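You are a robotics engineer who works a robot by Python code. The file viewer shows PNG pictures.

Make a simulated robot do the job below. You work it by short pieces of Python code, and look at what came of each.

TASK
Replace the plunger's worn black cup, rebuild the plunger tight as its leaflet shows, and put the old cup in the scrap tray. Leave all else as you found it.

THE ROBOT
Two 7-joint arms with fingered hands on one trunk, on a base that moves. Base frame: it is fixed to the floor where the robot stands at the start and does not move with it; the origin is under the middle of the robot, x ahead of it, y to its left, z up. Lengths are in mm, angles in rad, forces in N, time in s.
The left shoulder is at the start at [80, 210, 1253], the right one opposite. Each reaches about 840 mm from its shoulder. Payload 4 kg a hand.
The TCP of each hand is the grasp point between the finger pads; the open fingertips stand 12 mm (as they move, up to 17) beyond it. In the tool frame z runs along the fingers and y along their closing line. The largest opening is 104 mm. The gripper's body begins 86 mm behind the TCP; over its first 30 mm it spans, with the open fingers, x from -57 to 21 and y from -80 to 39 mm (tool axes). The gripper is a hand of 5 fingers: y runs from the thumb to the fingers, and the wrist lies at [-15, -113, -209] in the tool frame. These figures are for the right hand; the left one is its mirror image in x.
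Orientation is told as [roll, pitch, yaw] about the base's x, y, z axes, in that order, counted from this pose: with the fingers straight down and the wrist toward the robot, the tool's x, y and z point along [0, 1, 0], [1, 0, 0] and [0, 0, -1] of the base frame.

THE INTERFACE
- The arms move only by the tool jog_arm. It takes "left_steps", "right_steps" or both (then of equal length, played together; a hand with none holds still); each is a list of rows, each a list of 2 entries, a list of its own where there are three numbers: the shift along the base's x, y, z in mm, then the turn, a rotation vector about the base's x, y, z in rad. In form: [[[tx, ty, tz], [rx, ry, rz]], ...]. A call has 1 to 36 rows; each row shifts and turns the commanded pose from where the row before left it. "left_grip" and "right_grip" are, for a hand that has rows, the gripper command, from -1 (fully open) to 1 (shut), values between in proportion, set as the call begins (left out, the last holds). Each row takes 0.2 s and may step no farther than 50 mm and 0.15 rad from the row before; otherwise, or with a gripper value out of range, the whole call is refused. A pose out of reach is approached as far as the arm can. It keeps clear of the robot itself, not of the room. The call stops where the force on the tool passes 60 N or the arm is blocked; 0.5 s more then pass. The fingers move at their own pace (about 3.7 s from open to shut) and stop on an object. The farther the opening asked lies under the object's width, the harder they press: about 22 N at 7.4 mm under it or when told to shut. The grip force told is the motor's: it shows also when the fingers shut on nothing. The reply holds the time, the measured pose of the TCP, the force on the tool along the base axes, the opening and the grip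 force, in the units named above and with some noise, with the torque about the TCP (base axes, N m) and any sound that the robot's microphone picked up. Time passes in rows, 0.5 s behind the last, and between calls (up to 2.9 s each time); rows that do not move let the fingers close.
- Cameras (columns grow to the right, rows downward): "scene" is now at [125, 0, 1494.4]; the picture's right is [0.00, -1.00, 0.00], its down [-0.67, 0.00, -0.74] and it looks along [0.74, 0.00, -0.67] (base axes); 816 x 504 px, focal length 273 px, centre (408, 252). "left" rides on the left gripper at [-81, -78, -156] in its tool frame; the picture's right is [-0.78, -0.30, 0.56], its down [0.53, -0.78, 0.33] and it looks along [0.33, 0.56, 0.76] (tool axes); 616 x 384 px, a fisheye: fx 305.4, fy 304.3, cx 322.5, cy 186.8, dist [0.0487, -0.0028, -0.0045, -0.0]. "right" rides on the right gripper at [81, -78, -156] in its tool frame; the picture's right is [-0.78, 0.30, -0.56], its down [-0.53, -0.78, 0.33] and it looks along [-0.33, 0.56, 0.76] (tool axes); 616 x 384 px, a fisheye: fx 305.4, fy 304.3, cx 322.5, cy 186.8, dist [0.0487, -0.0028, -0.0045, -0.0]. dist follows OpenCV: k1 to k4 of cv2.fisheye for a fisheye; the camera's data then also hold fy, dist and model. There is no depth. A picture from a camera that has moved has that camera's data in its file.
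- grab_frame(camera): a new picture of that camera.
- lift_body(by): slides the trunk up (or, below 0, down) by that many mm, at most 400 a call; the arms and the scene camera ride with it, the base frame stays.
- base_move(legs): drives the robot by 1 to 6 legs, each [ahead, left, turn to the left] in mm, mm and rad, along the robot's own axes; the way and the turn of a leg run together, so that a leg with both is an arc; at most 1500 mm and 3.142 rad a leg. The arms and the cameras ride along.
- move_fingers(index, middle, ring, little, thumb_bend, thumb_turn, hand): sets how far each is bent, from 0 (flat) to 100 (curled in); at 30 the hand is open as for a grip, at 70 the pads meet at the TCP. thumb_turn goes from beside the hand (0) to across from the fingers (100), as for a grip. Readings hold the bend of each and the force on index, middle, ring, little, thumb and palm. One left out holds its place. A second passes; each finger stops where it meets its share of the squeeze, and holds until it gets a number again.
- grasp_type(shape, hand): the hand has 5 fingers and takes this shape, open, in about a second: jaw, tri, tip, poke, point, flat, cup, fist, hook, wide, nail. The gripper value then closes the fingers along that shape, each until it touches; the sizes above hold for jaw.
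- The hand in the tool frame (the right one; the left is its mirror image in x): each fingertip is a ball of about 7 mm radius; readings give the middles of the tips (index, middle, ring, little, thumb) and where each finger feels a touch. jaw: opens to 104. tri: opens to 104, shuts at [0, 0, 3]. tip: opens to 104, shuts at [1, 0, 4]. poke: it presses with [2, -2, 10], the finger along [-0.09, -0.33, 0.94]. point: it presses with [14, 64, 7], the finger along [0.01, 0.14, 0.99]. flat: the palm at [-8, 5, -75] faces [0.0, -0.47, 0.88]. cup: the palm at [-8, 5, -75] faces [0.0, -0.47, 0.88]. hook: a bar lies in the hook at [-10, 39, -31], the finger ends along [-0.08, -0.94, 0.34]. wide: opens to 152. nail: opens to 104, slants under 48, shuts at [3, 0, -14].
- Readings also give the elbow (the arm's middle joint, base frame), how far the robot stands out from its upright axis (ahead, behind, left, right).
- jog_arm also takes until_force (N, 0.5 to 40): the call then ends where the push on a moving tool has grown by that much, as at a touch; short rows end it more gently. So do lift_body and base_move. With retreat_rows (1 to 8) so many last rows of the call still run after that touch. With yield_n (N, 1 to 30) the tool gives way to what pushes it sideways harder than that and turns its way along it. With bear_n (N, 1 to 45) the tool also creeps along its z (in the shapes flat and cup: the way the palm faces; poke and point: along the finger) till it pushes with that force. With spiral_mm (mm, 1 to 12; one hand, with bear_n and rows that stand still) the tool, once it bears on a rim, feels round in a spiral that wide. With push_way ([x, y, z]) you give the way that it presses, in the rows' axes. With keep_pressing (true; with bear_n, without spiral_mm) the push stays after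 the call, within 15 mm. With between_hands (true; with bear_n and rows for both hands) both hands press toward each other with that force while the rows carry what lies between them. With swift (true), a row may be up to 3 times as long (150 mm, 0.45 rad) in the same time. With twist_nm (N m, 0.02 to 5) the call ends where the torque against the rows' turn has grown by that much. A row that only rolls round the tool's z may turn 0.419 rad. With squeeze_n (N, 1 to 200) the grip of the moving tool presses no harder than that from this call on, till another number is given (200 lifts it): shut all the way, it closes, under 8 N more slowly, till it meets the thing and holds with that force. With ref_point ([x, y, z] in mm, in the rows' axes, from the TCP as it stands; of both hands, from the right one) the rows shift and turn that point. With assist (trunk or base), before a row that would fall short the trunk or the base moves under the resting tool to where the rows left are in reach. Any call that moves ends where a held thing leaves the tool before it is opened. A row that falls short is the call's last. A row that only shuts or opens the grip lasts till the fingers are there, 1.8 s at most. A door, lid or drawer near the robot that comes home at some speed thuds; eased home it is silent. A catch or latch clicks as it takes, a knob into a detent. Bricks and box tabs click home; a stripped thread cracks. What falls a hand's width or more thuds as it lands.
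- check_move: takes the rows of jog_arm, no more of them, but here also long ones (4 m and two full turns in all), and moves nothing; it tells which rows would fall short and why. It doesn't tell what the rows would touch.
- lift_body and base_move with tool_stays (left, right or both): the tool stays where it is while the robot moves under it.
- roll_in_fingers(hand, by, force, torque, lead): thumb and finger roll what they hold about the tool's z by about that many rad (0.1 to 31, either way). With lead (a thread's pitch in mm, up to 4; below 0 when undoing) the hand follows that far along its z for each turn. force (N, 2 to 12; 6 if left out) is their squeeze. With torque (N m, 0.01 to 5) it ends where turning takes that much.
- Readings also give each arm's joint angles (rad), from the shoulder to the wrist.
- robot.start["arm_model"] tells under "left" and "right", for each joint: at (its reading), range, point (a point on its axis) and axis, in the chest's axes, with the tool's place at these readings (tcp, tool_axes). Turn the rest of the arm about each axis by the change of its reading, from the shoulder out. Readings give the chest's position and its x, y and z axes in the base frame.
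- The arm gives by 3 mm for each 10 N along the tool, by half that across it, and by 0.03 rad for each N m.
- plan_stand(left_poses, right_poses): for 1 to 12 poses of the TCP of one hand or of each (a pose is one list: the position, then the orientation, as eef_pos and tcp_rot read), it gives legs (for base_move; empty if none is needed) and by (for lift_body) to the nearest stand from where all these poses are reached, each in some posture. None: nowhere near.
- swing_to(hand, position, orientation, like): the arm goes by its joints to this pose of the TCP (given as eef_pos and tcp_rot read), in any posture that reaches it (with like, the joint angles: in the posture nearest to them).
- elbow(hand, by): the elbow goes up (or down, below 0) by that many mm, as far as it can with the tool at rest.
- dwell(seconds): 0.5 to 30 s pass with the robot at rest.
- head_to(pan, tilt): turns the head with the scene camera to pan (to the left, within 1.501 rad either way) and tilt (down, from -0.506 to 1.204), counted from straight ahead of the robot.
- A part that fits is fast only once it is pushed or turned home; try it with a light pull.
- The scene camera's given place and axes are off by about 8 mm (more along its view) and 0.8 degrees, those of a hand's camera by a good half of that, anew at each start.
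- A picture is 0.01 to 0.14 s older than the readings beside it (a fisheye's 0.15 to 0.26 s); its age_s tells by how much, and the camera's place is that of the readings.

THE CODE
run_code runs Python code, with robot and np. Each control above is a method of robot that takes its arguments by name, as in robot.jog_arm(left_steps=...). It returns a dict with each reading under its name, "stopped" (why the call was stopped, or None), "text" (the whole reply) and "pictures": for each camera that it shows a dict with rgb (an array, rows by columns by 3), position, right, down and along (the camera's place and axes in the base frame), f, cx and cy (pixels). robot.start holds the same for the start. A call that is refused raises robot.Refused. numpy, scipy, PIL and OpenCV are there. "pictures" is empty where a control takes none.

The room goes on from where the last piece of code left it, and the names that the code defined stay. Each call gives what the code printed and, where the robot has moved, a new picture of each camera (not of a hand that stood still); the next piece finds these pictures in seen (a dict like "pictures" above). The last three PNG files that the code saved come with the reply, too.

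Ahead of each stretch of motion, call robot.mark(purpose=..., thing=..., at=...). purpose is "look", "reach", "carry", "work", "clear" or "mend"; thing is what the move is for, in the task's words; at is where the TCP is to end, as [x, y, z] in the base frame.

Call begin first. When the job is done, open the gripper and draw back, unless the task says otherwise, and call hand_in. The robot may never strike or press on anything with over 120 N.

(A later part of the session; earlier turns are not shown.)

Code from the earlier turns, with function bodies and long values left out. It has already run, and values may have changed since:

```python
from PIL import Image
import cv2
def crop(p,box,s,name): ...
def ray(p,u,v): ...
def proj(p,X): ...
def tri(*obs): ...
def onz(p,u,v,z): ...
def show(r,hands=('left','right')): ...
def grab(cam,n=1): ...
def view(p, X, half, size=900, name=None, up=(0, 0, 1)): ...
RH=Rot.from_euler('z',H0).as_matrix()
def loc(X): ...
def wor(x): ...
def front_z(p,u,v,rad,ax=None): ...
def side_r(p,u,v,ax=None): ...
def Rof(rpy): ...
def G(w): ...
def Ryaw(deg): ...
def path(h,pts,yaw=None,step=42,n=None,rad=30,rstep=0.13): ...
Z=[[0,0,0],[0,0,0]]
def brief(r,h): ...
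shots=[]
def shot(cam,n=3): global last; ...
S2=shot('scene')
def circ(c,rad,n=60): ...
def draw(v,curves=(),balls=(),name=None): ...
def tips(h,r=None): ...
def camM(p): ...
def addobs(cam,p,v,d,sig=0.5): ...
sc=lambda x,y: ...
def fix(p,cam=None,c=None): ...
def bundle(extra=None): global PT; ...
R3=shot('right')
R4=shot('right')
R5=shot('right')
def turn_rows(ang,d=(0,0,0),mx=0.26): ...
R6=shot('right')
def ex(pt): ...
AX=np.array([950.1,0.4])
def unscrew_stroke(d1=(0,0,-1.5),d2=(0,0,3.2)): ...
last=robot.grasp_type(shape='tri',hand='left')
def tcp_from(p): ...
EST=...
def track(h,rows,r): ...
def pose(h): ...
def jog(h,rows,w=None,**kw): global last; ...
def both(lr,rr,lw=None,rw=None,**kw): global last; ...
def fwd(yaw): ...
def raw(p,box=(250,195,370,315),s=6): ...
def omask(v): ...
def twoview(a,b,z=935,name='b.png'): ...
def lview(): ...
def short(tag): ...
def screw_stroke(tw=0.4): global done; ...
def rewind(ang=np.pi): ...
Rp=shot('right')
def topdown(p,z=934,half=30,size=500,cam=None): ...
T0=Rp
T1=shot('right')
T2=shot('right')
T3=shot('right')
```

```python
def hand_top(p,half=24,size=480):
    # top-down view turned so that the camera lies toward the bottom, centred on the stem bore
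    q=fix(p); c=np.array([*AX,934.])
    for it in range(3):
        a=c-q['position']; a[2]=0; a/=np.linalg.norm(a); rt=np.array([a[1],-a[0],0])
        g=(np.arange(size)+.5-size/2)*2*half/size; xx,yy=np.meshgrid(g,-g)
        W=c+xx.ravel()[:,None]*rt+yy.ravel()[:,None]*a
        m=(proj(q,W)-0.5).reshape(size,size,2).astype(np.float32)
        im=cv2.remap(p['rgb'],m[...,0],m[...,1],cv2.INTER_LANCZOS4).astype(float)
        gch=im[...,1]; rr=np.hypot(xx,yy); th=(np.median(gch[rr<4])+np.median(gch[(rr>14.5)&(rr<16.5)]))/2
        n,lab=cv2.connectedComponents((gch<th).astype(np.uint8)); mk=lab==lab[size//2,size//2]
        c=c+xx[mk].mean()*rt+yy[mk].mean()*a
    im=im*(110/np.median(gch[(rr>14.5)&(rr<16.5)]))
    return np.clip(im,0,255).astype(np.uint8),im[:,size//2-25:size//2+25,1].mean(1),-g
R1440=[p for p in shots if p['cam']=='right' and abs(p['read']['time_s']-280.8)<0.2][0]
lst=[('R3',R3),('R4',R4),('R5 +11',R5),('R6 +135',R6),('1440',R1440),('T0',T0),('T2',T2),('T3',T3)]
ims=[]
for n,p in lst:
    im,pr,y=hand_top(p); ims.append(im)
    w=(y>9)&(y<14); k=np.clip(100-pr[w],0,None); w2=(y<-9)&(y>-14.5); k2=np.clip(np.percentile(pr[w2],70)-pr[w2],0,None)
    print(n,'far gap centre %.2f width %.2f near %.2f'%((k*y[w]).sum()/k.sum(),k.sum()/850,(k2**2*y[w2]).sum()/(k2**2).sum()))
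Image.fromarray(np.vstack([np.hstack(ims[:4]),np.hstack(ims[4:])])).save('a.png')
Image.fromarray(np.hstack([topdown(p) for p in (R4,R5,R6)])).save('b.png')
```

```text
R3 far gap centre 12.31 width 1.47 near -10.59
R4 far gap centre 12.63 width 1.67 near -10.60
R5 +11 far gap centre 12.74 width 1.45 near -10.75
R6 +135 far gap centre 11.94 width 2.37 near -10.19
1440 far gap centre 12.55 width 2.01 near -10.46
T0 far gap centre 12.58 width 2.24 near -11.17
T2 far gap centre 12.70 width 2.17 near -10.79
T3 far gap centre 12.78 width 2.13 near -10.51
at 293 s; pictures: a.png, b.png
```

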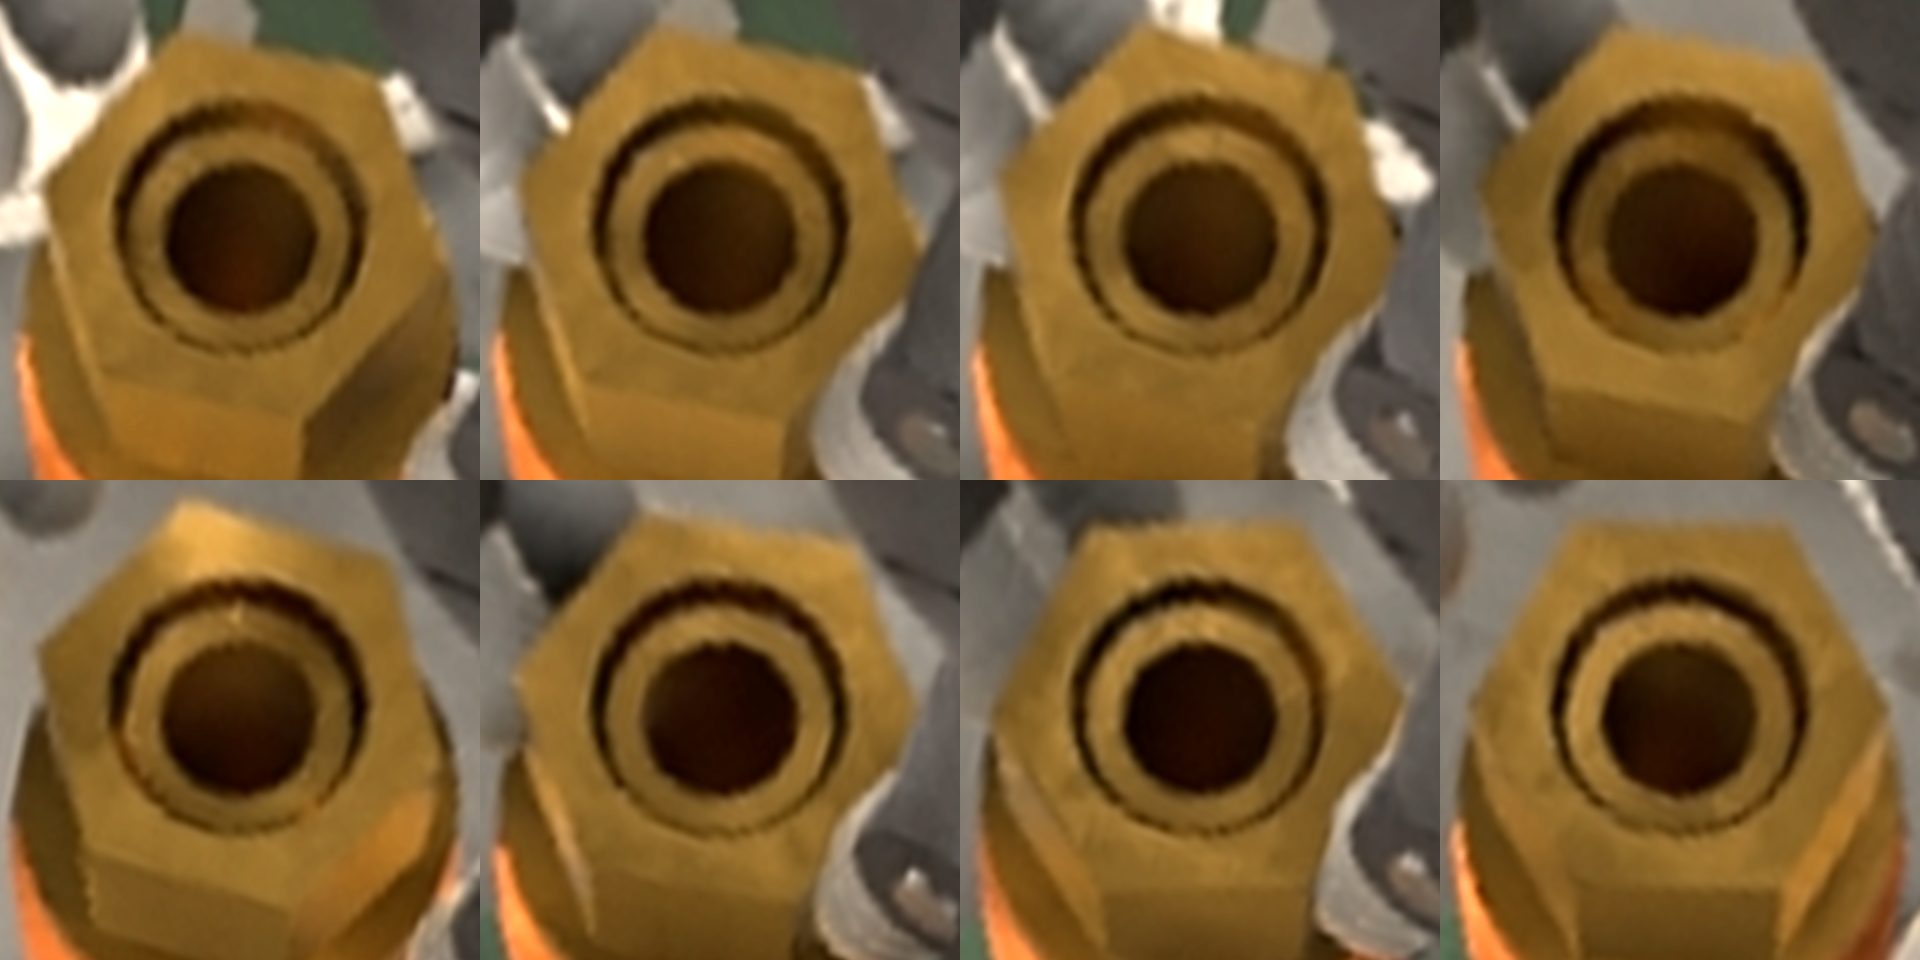

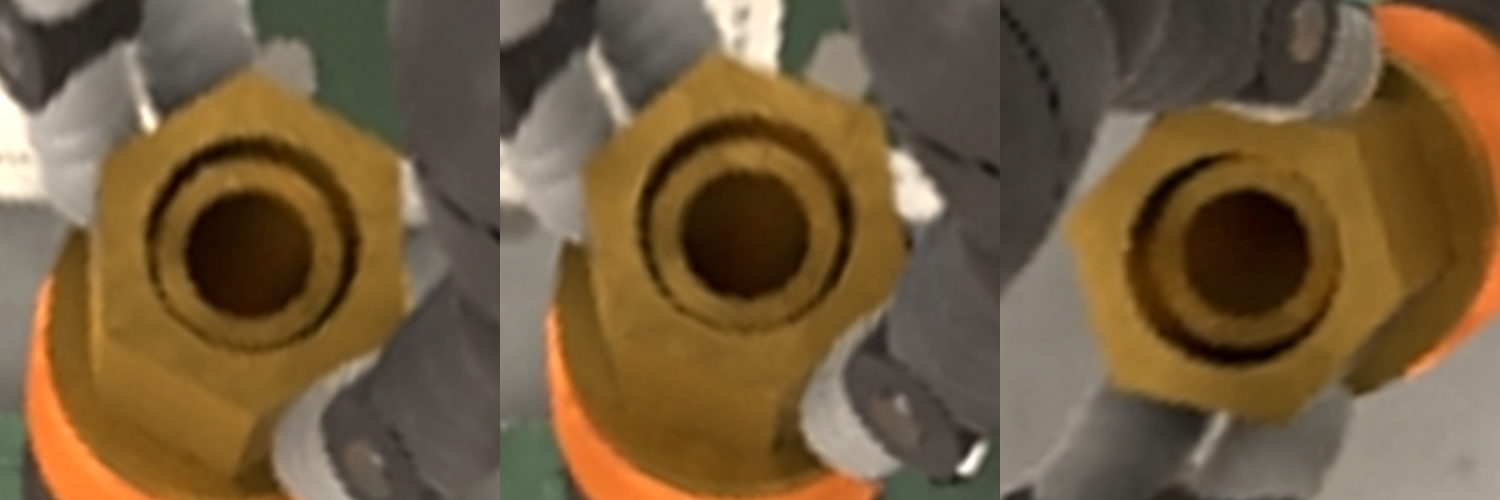

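```python
robot.mark(purpose='work',thing='plunger nut',at=[950.1,0.8,932.5])
jog('right',turn_rows(np.radians(17),(0.5,0,1.8),0.12)+[Z])
b=shot('right'); vs=view(fix(b),[*AX,925],50,700); draw(vs,[circ([*(tcp_from(b)[:2]-fwd(112)*0.8),934],12.8)],tips('right'),'a.png'); print(tcp_from(b))
```

```text
[right] t=294.3 stop=None pos=[950.4, 0.5, 933.0] loc=[501.9  21.2 933. ] rot=[0.006, -0.008, 1.711] yaw=111.7
   F=[0.3, 0.3, 0.0] T=[-0.01, -0.02, 0.0] w=57.7 gf=0.0 ff=[0.1, 0.1, 0.0, 0.0, 0.0, 0.0]
   tips=[[8.7, 36.4, 3.5], [-9.4, 35.8, 3.7], [-24.5, -7.0, -55.4], [-37.0, -7.5, -61.1], [-0.5, -37.4, 2.7]]
    right joints allow a turn about the tool's z of [4.189, -1.047]
   est [952.336   0.306 933.209]
[951.101  -0.356 932.237]
at 294 s; pictures: scene, right, a.png
```

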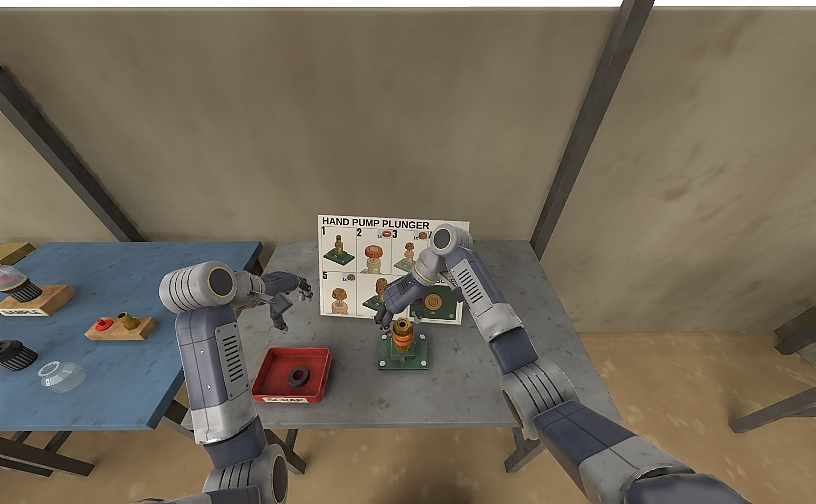

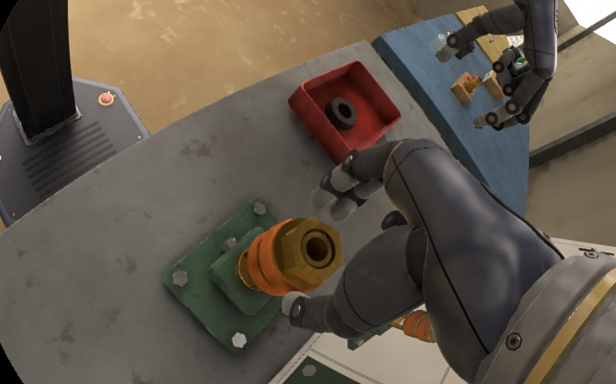

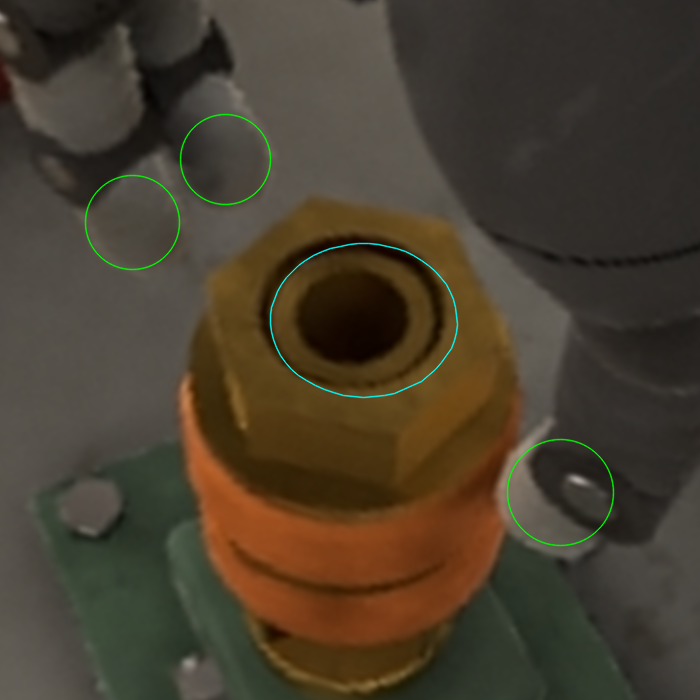

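```python
jog('right',[[[-0.5,0.8,0.3],[0,0,0]]]+[Z]*7,w=0)
jog('right',[[[0,0,0],[0,0,-0.03]]]*15,twist_nm=0.8)
T4=shot('right')
Image.fromarray(np.hstack([topdown(p) for p in (b,T4)])).save('a.png'); print(last['text'][-400:])
```

```text
[right] t=297.2 stop=None pos=[951.7, 0.6, 932.2] loc=[503.2  21.6 932.2] rot=[0.006, -0.009, 1.71] yaw=111.7
   F=[0.5, 0.6, 0.7] T=[0.0, 0.0, 0.01] w=30.0 gf=15.9 ff=[6.5, 8.7, 0.0, 0.1, 14.4, 0.0]
   tips=[[8.9, 22.4, 3.7], [-8.3, 22.1, 4.3], [-25.5, -4.9, -65.0], [-36.9, -5.5, -70.8], [0.4, -23.3, 3.1]]
    right_mean force [0.06, 0.4, 0.59]
    right_touch [[9.8, 17.5, 4.8], [-8.8, 18.0, 4.1], None, None, [-0.1, -19.3, 3.2]]
    right joints allow a turn about the tool's z of [4.189, -1.047]
   est [951.791   0.94  933.08 ]
[right] t=300.6 stop=None pos=[952.6, 0.1, 931.0] loc=[504.2  21.4 931. ] rot=[0.005, -0.007, 1.269] yaw=86.4
   F=[4.3, -4.2, -0.8] T=[0.04, 0.04, 0.49] w=26.5 gf=21.7 ff=[13.6, 7.4, 0.1, 0.1, 24.3, 0.0]
   tips=[[10.6, 19.7, 3.6], [-9.2, 18.5, 3.4], [-24.5, -3.6, -65.1], [-36.9, -5.5, -70.8], [-3.5, -22.9, 1.1]]
    right_touch [[8.0, 16.7, 4.1], [-7.3, 15.3, 3.1], None, None, [-1.7, -18.3, 2.1]]
    right joints allow a turn about the tool's z of [3.84, -1.571]
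   est [952.053   0.669 932.408]
14, -0.99]
right_elbow: [663.8, -162.1, 1015.2]
right joints allow a turn about the tool's z of: [3.84, -1.571]
trunk travel left (down, up): [-629.0, 211.0]
robot x, y, heading: [457.8, 98.7, -0.239]
stands out: [570.0, 270.0, 349.0, 278.0]
chest position: [460.2, 99.7, 1254.8]
chest axes: [[0.9715, -0.2369, -0.0037], [0.2369, 0.9715, -0.0001], [0.0036, -0.0007, 1.0]]
head pan, tilt: [0.0, 0.728]
at 301 s; pictures: scene, right, a.png
```

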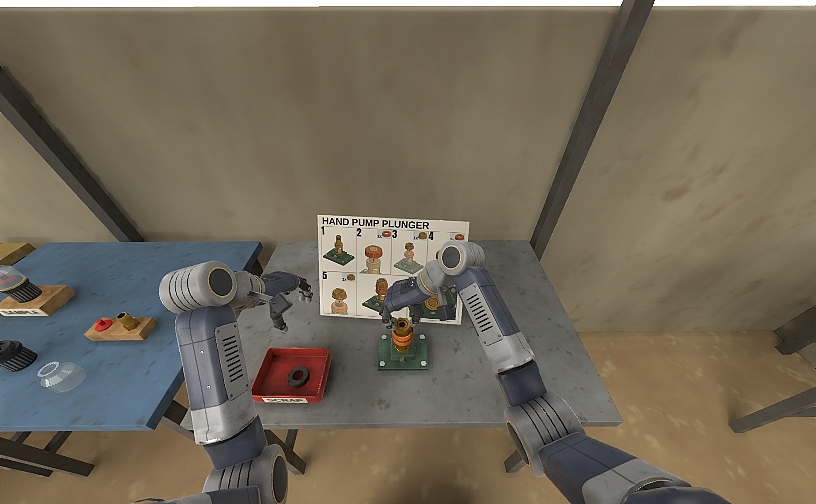

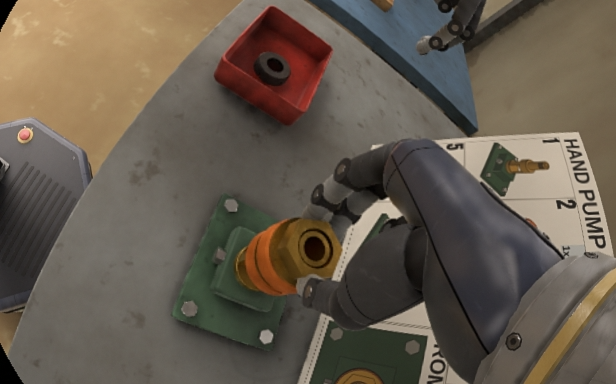

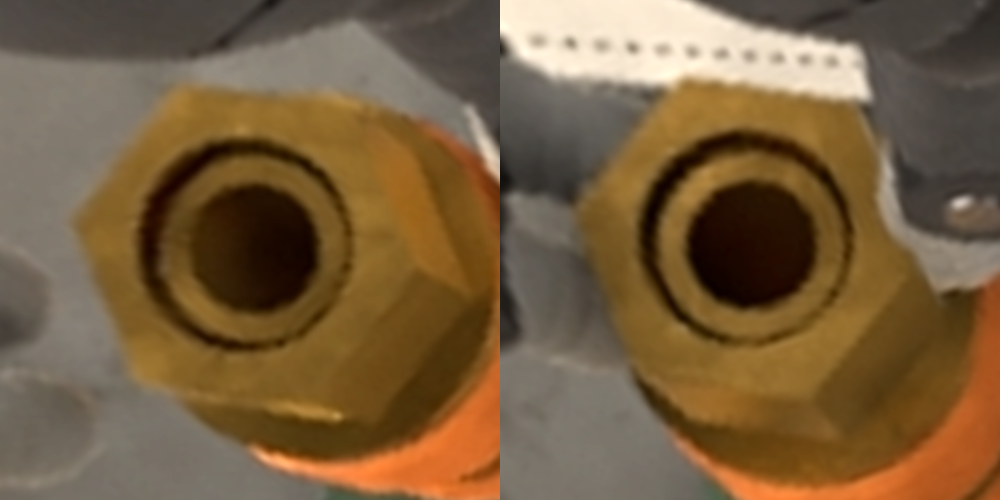

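```python
END=wor([450,-175,1020])
robot.mark(purpose='clear',thing='plunger',at=[*map(float,END)])
rows=[Z]*5+path('right',[[*EST['right'][0][:2],995],END],20,rad=35,step=34)
c=robot.check_move(right_steps=rows)['text']; print(c); assert c.startswith('every')
jog('right',rows,w=104)
Rp=shot('right'); Lp=shot('left'); Sp=shot('scene')
Image.fromarray(np.hstack([view(fix(p),[*AX,885],70,750)['rgb'] for p in (Rp,Lp)])).save('a.png')
Image.fromarray(np.vstack([raw(S2,(230,200,570,430),3),raw(Sp,(230,200,570,430),3)])).save('b.png')
```

```text
every row is in reach
right fingertips at the last pose, as now bent (base frame): [[870.0, -165.0, 1016.0], [871.0, -184.0, 1016.0], [850.0, -203.0, 1084.0], [850.0, -215.0, 1090.0], [829.0, -184.0, 1017.0]]
[right] t=306.8 stop=None pos=[849.9, -177.8, 1020.0] loc=[ 446.5 -175.8 1020. ] rot=[0.01, -0.01, 0.106] yaw=19.8
   F=[0.0, -0.7, 0.4] T=[0.02, -0.03, 0.01] w=103.6 gf=0.0 ff=[0.1, 0.0, 0.0, 0.1, 0.0, 0.0]
   tips=[[8.8, 57.9, 2.9], [-9.5, 58.7, 3.5], [-24.8, -7.2, -56.0], [-35.6, -8.9, -61.4], [-0.1, -59.3, 1.8]]
    right joints allow a turn about the tool's z of [3.84, -3.491]
   est [ 852.331 -177.837 1020.   ]
at 307 s; pictures: scene, right, a.png, b.png
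```

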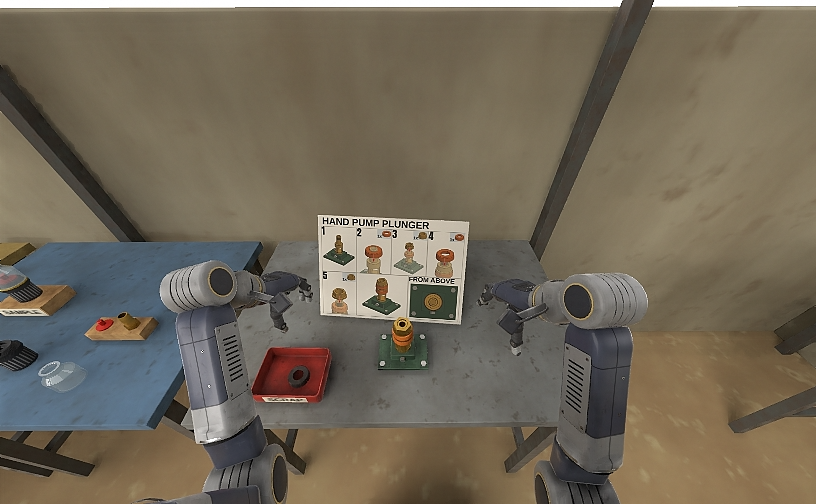

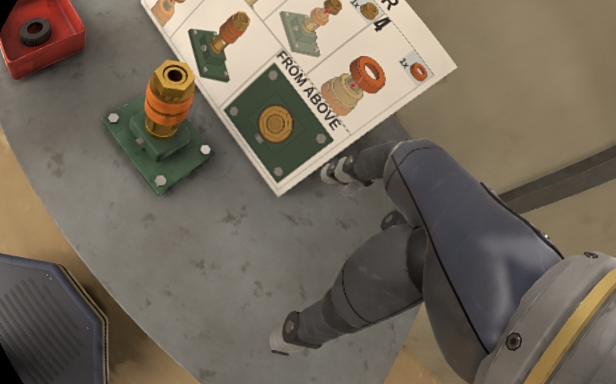

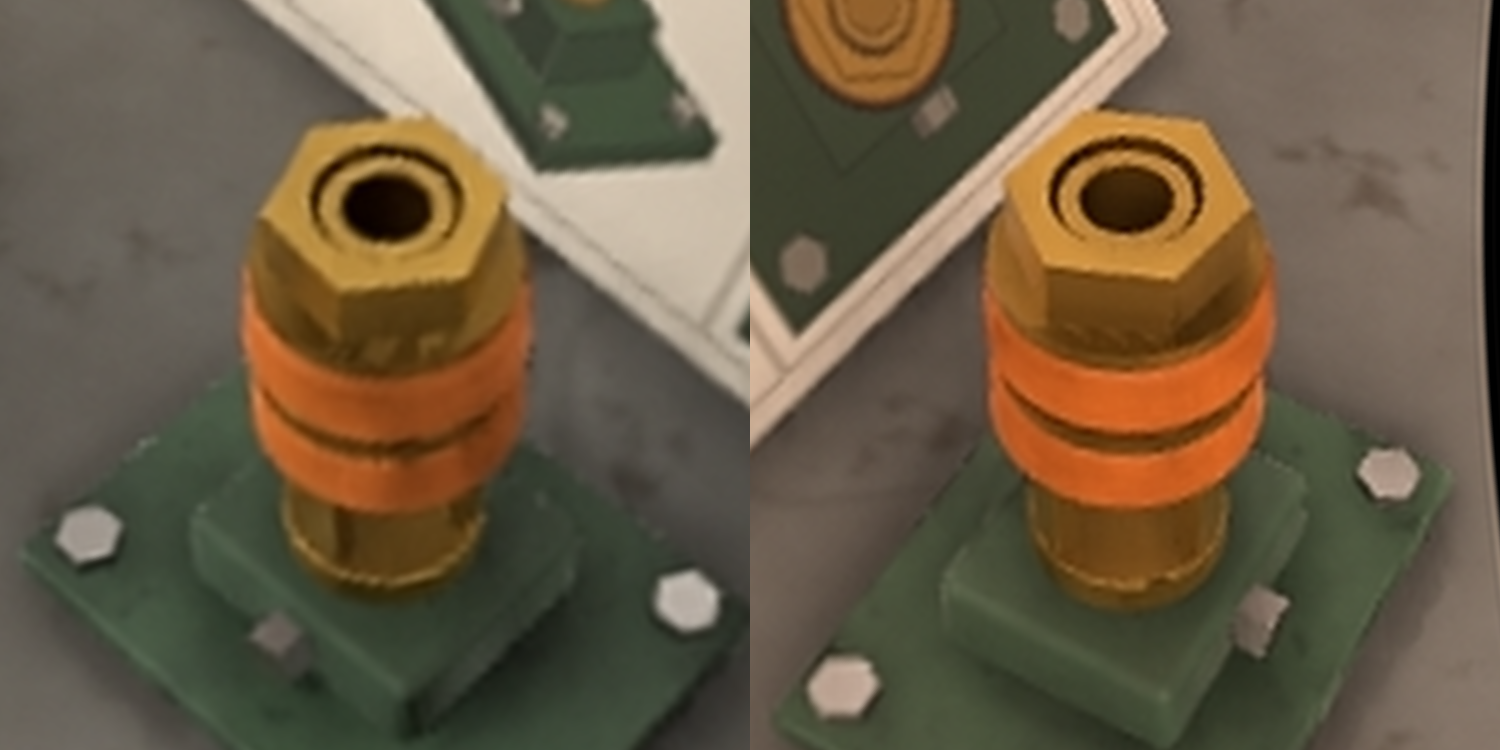

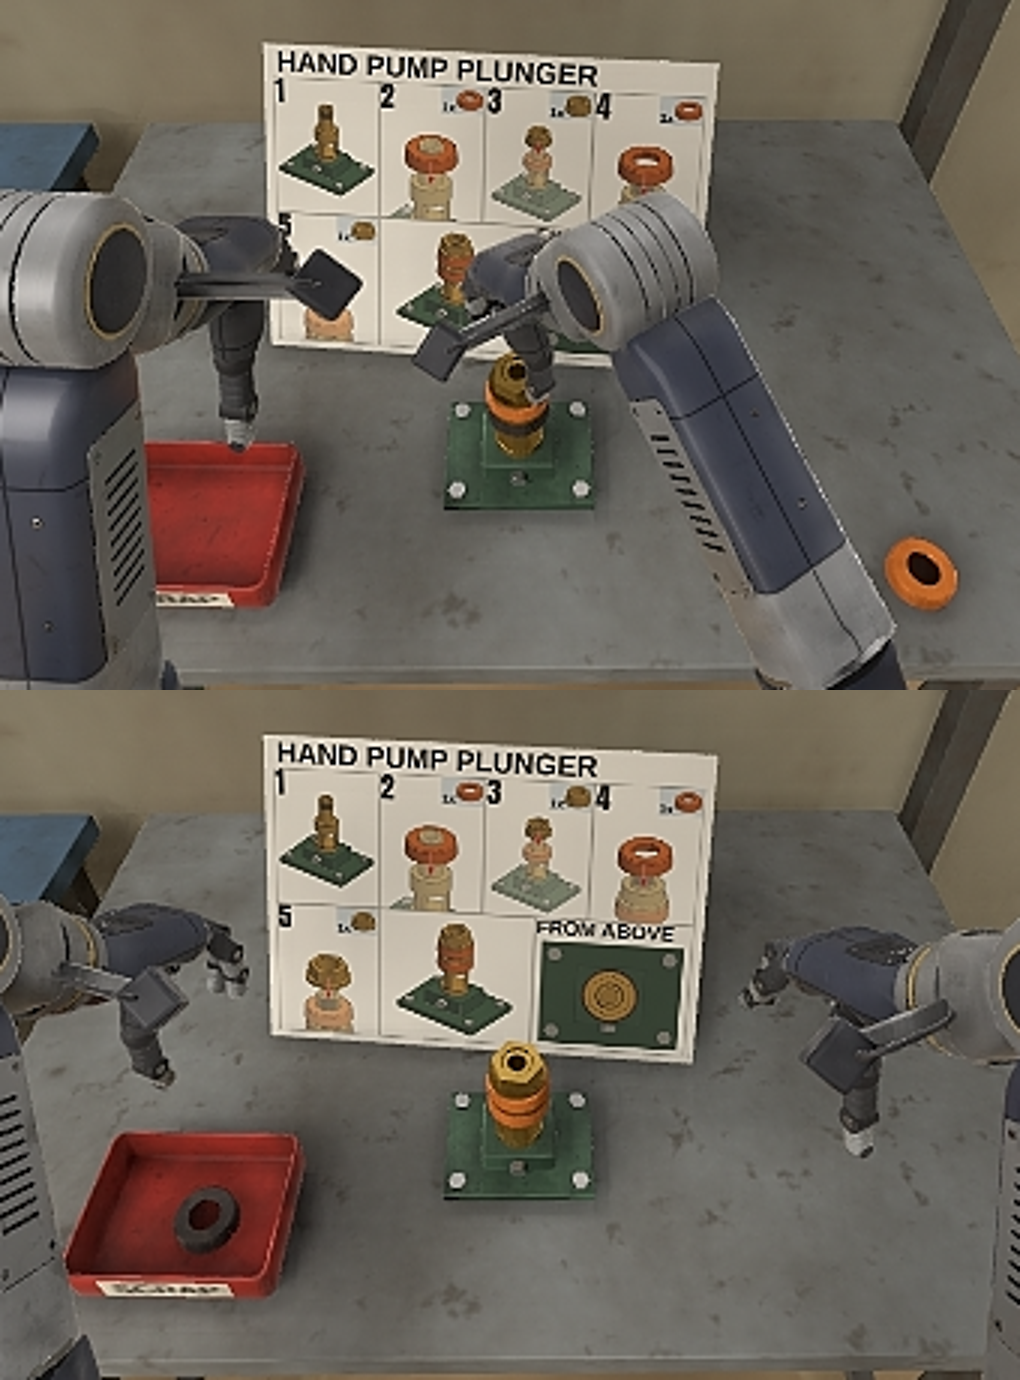

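Request:
hand_in()

```text
Handed in.
```

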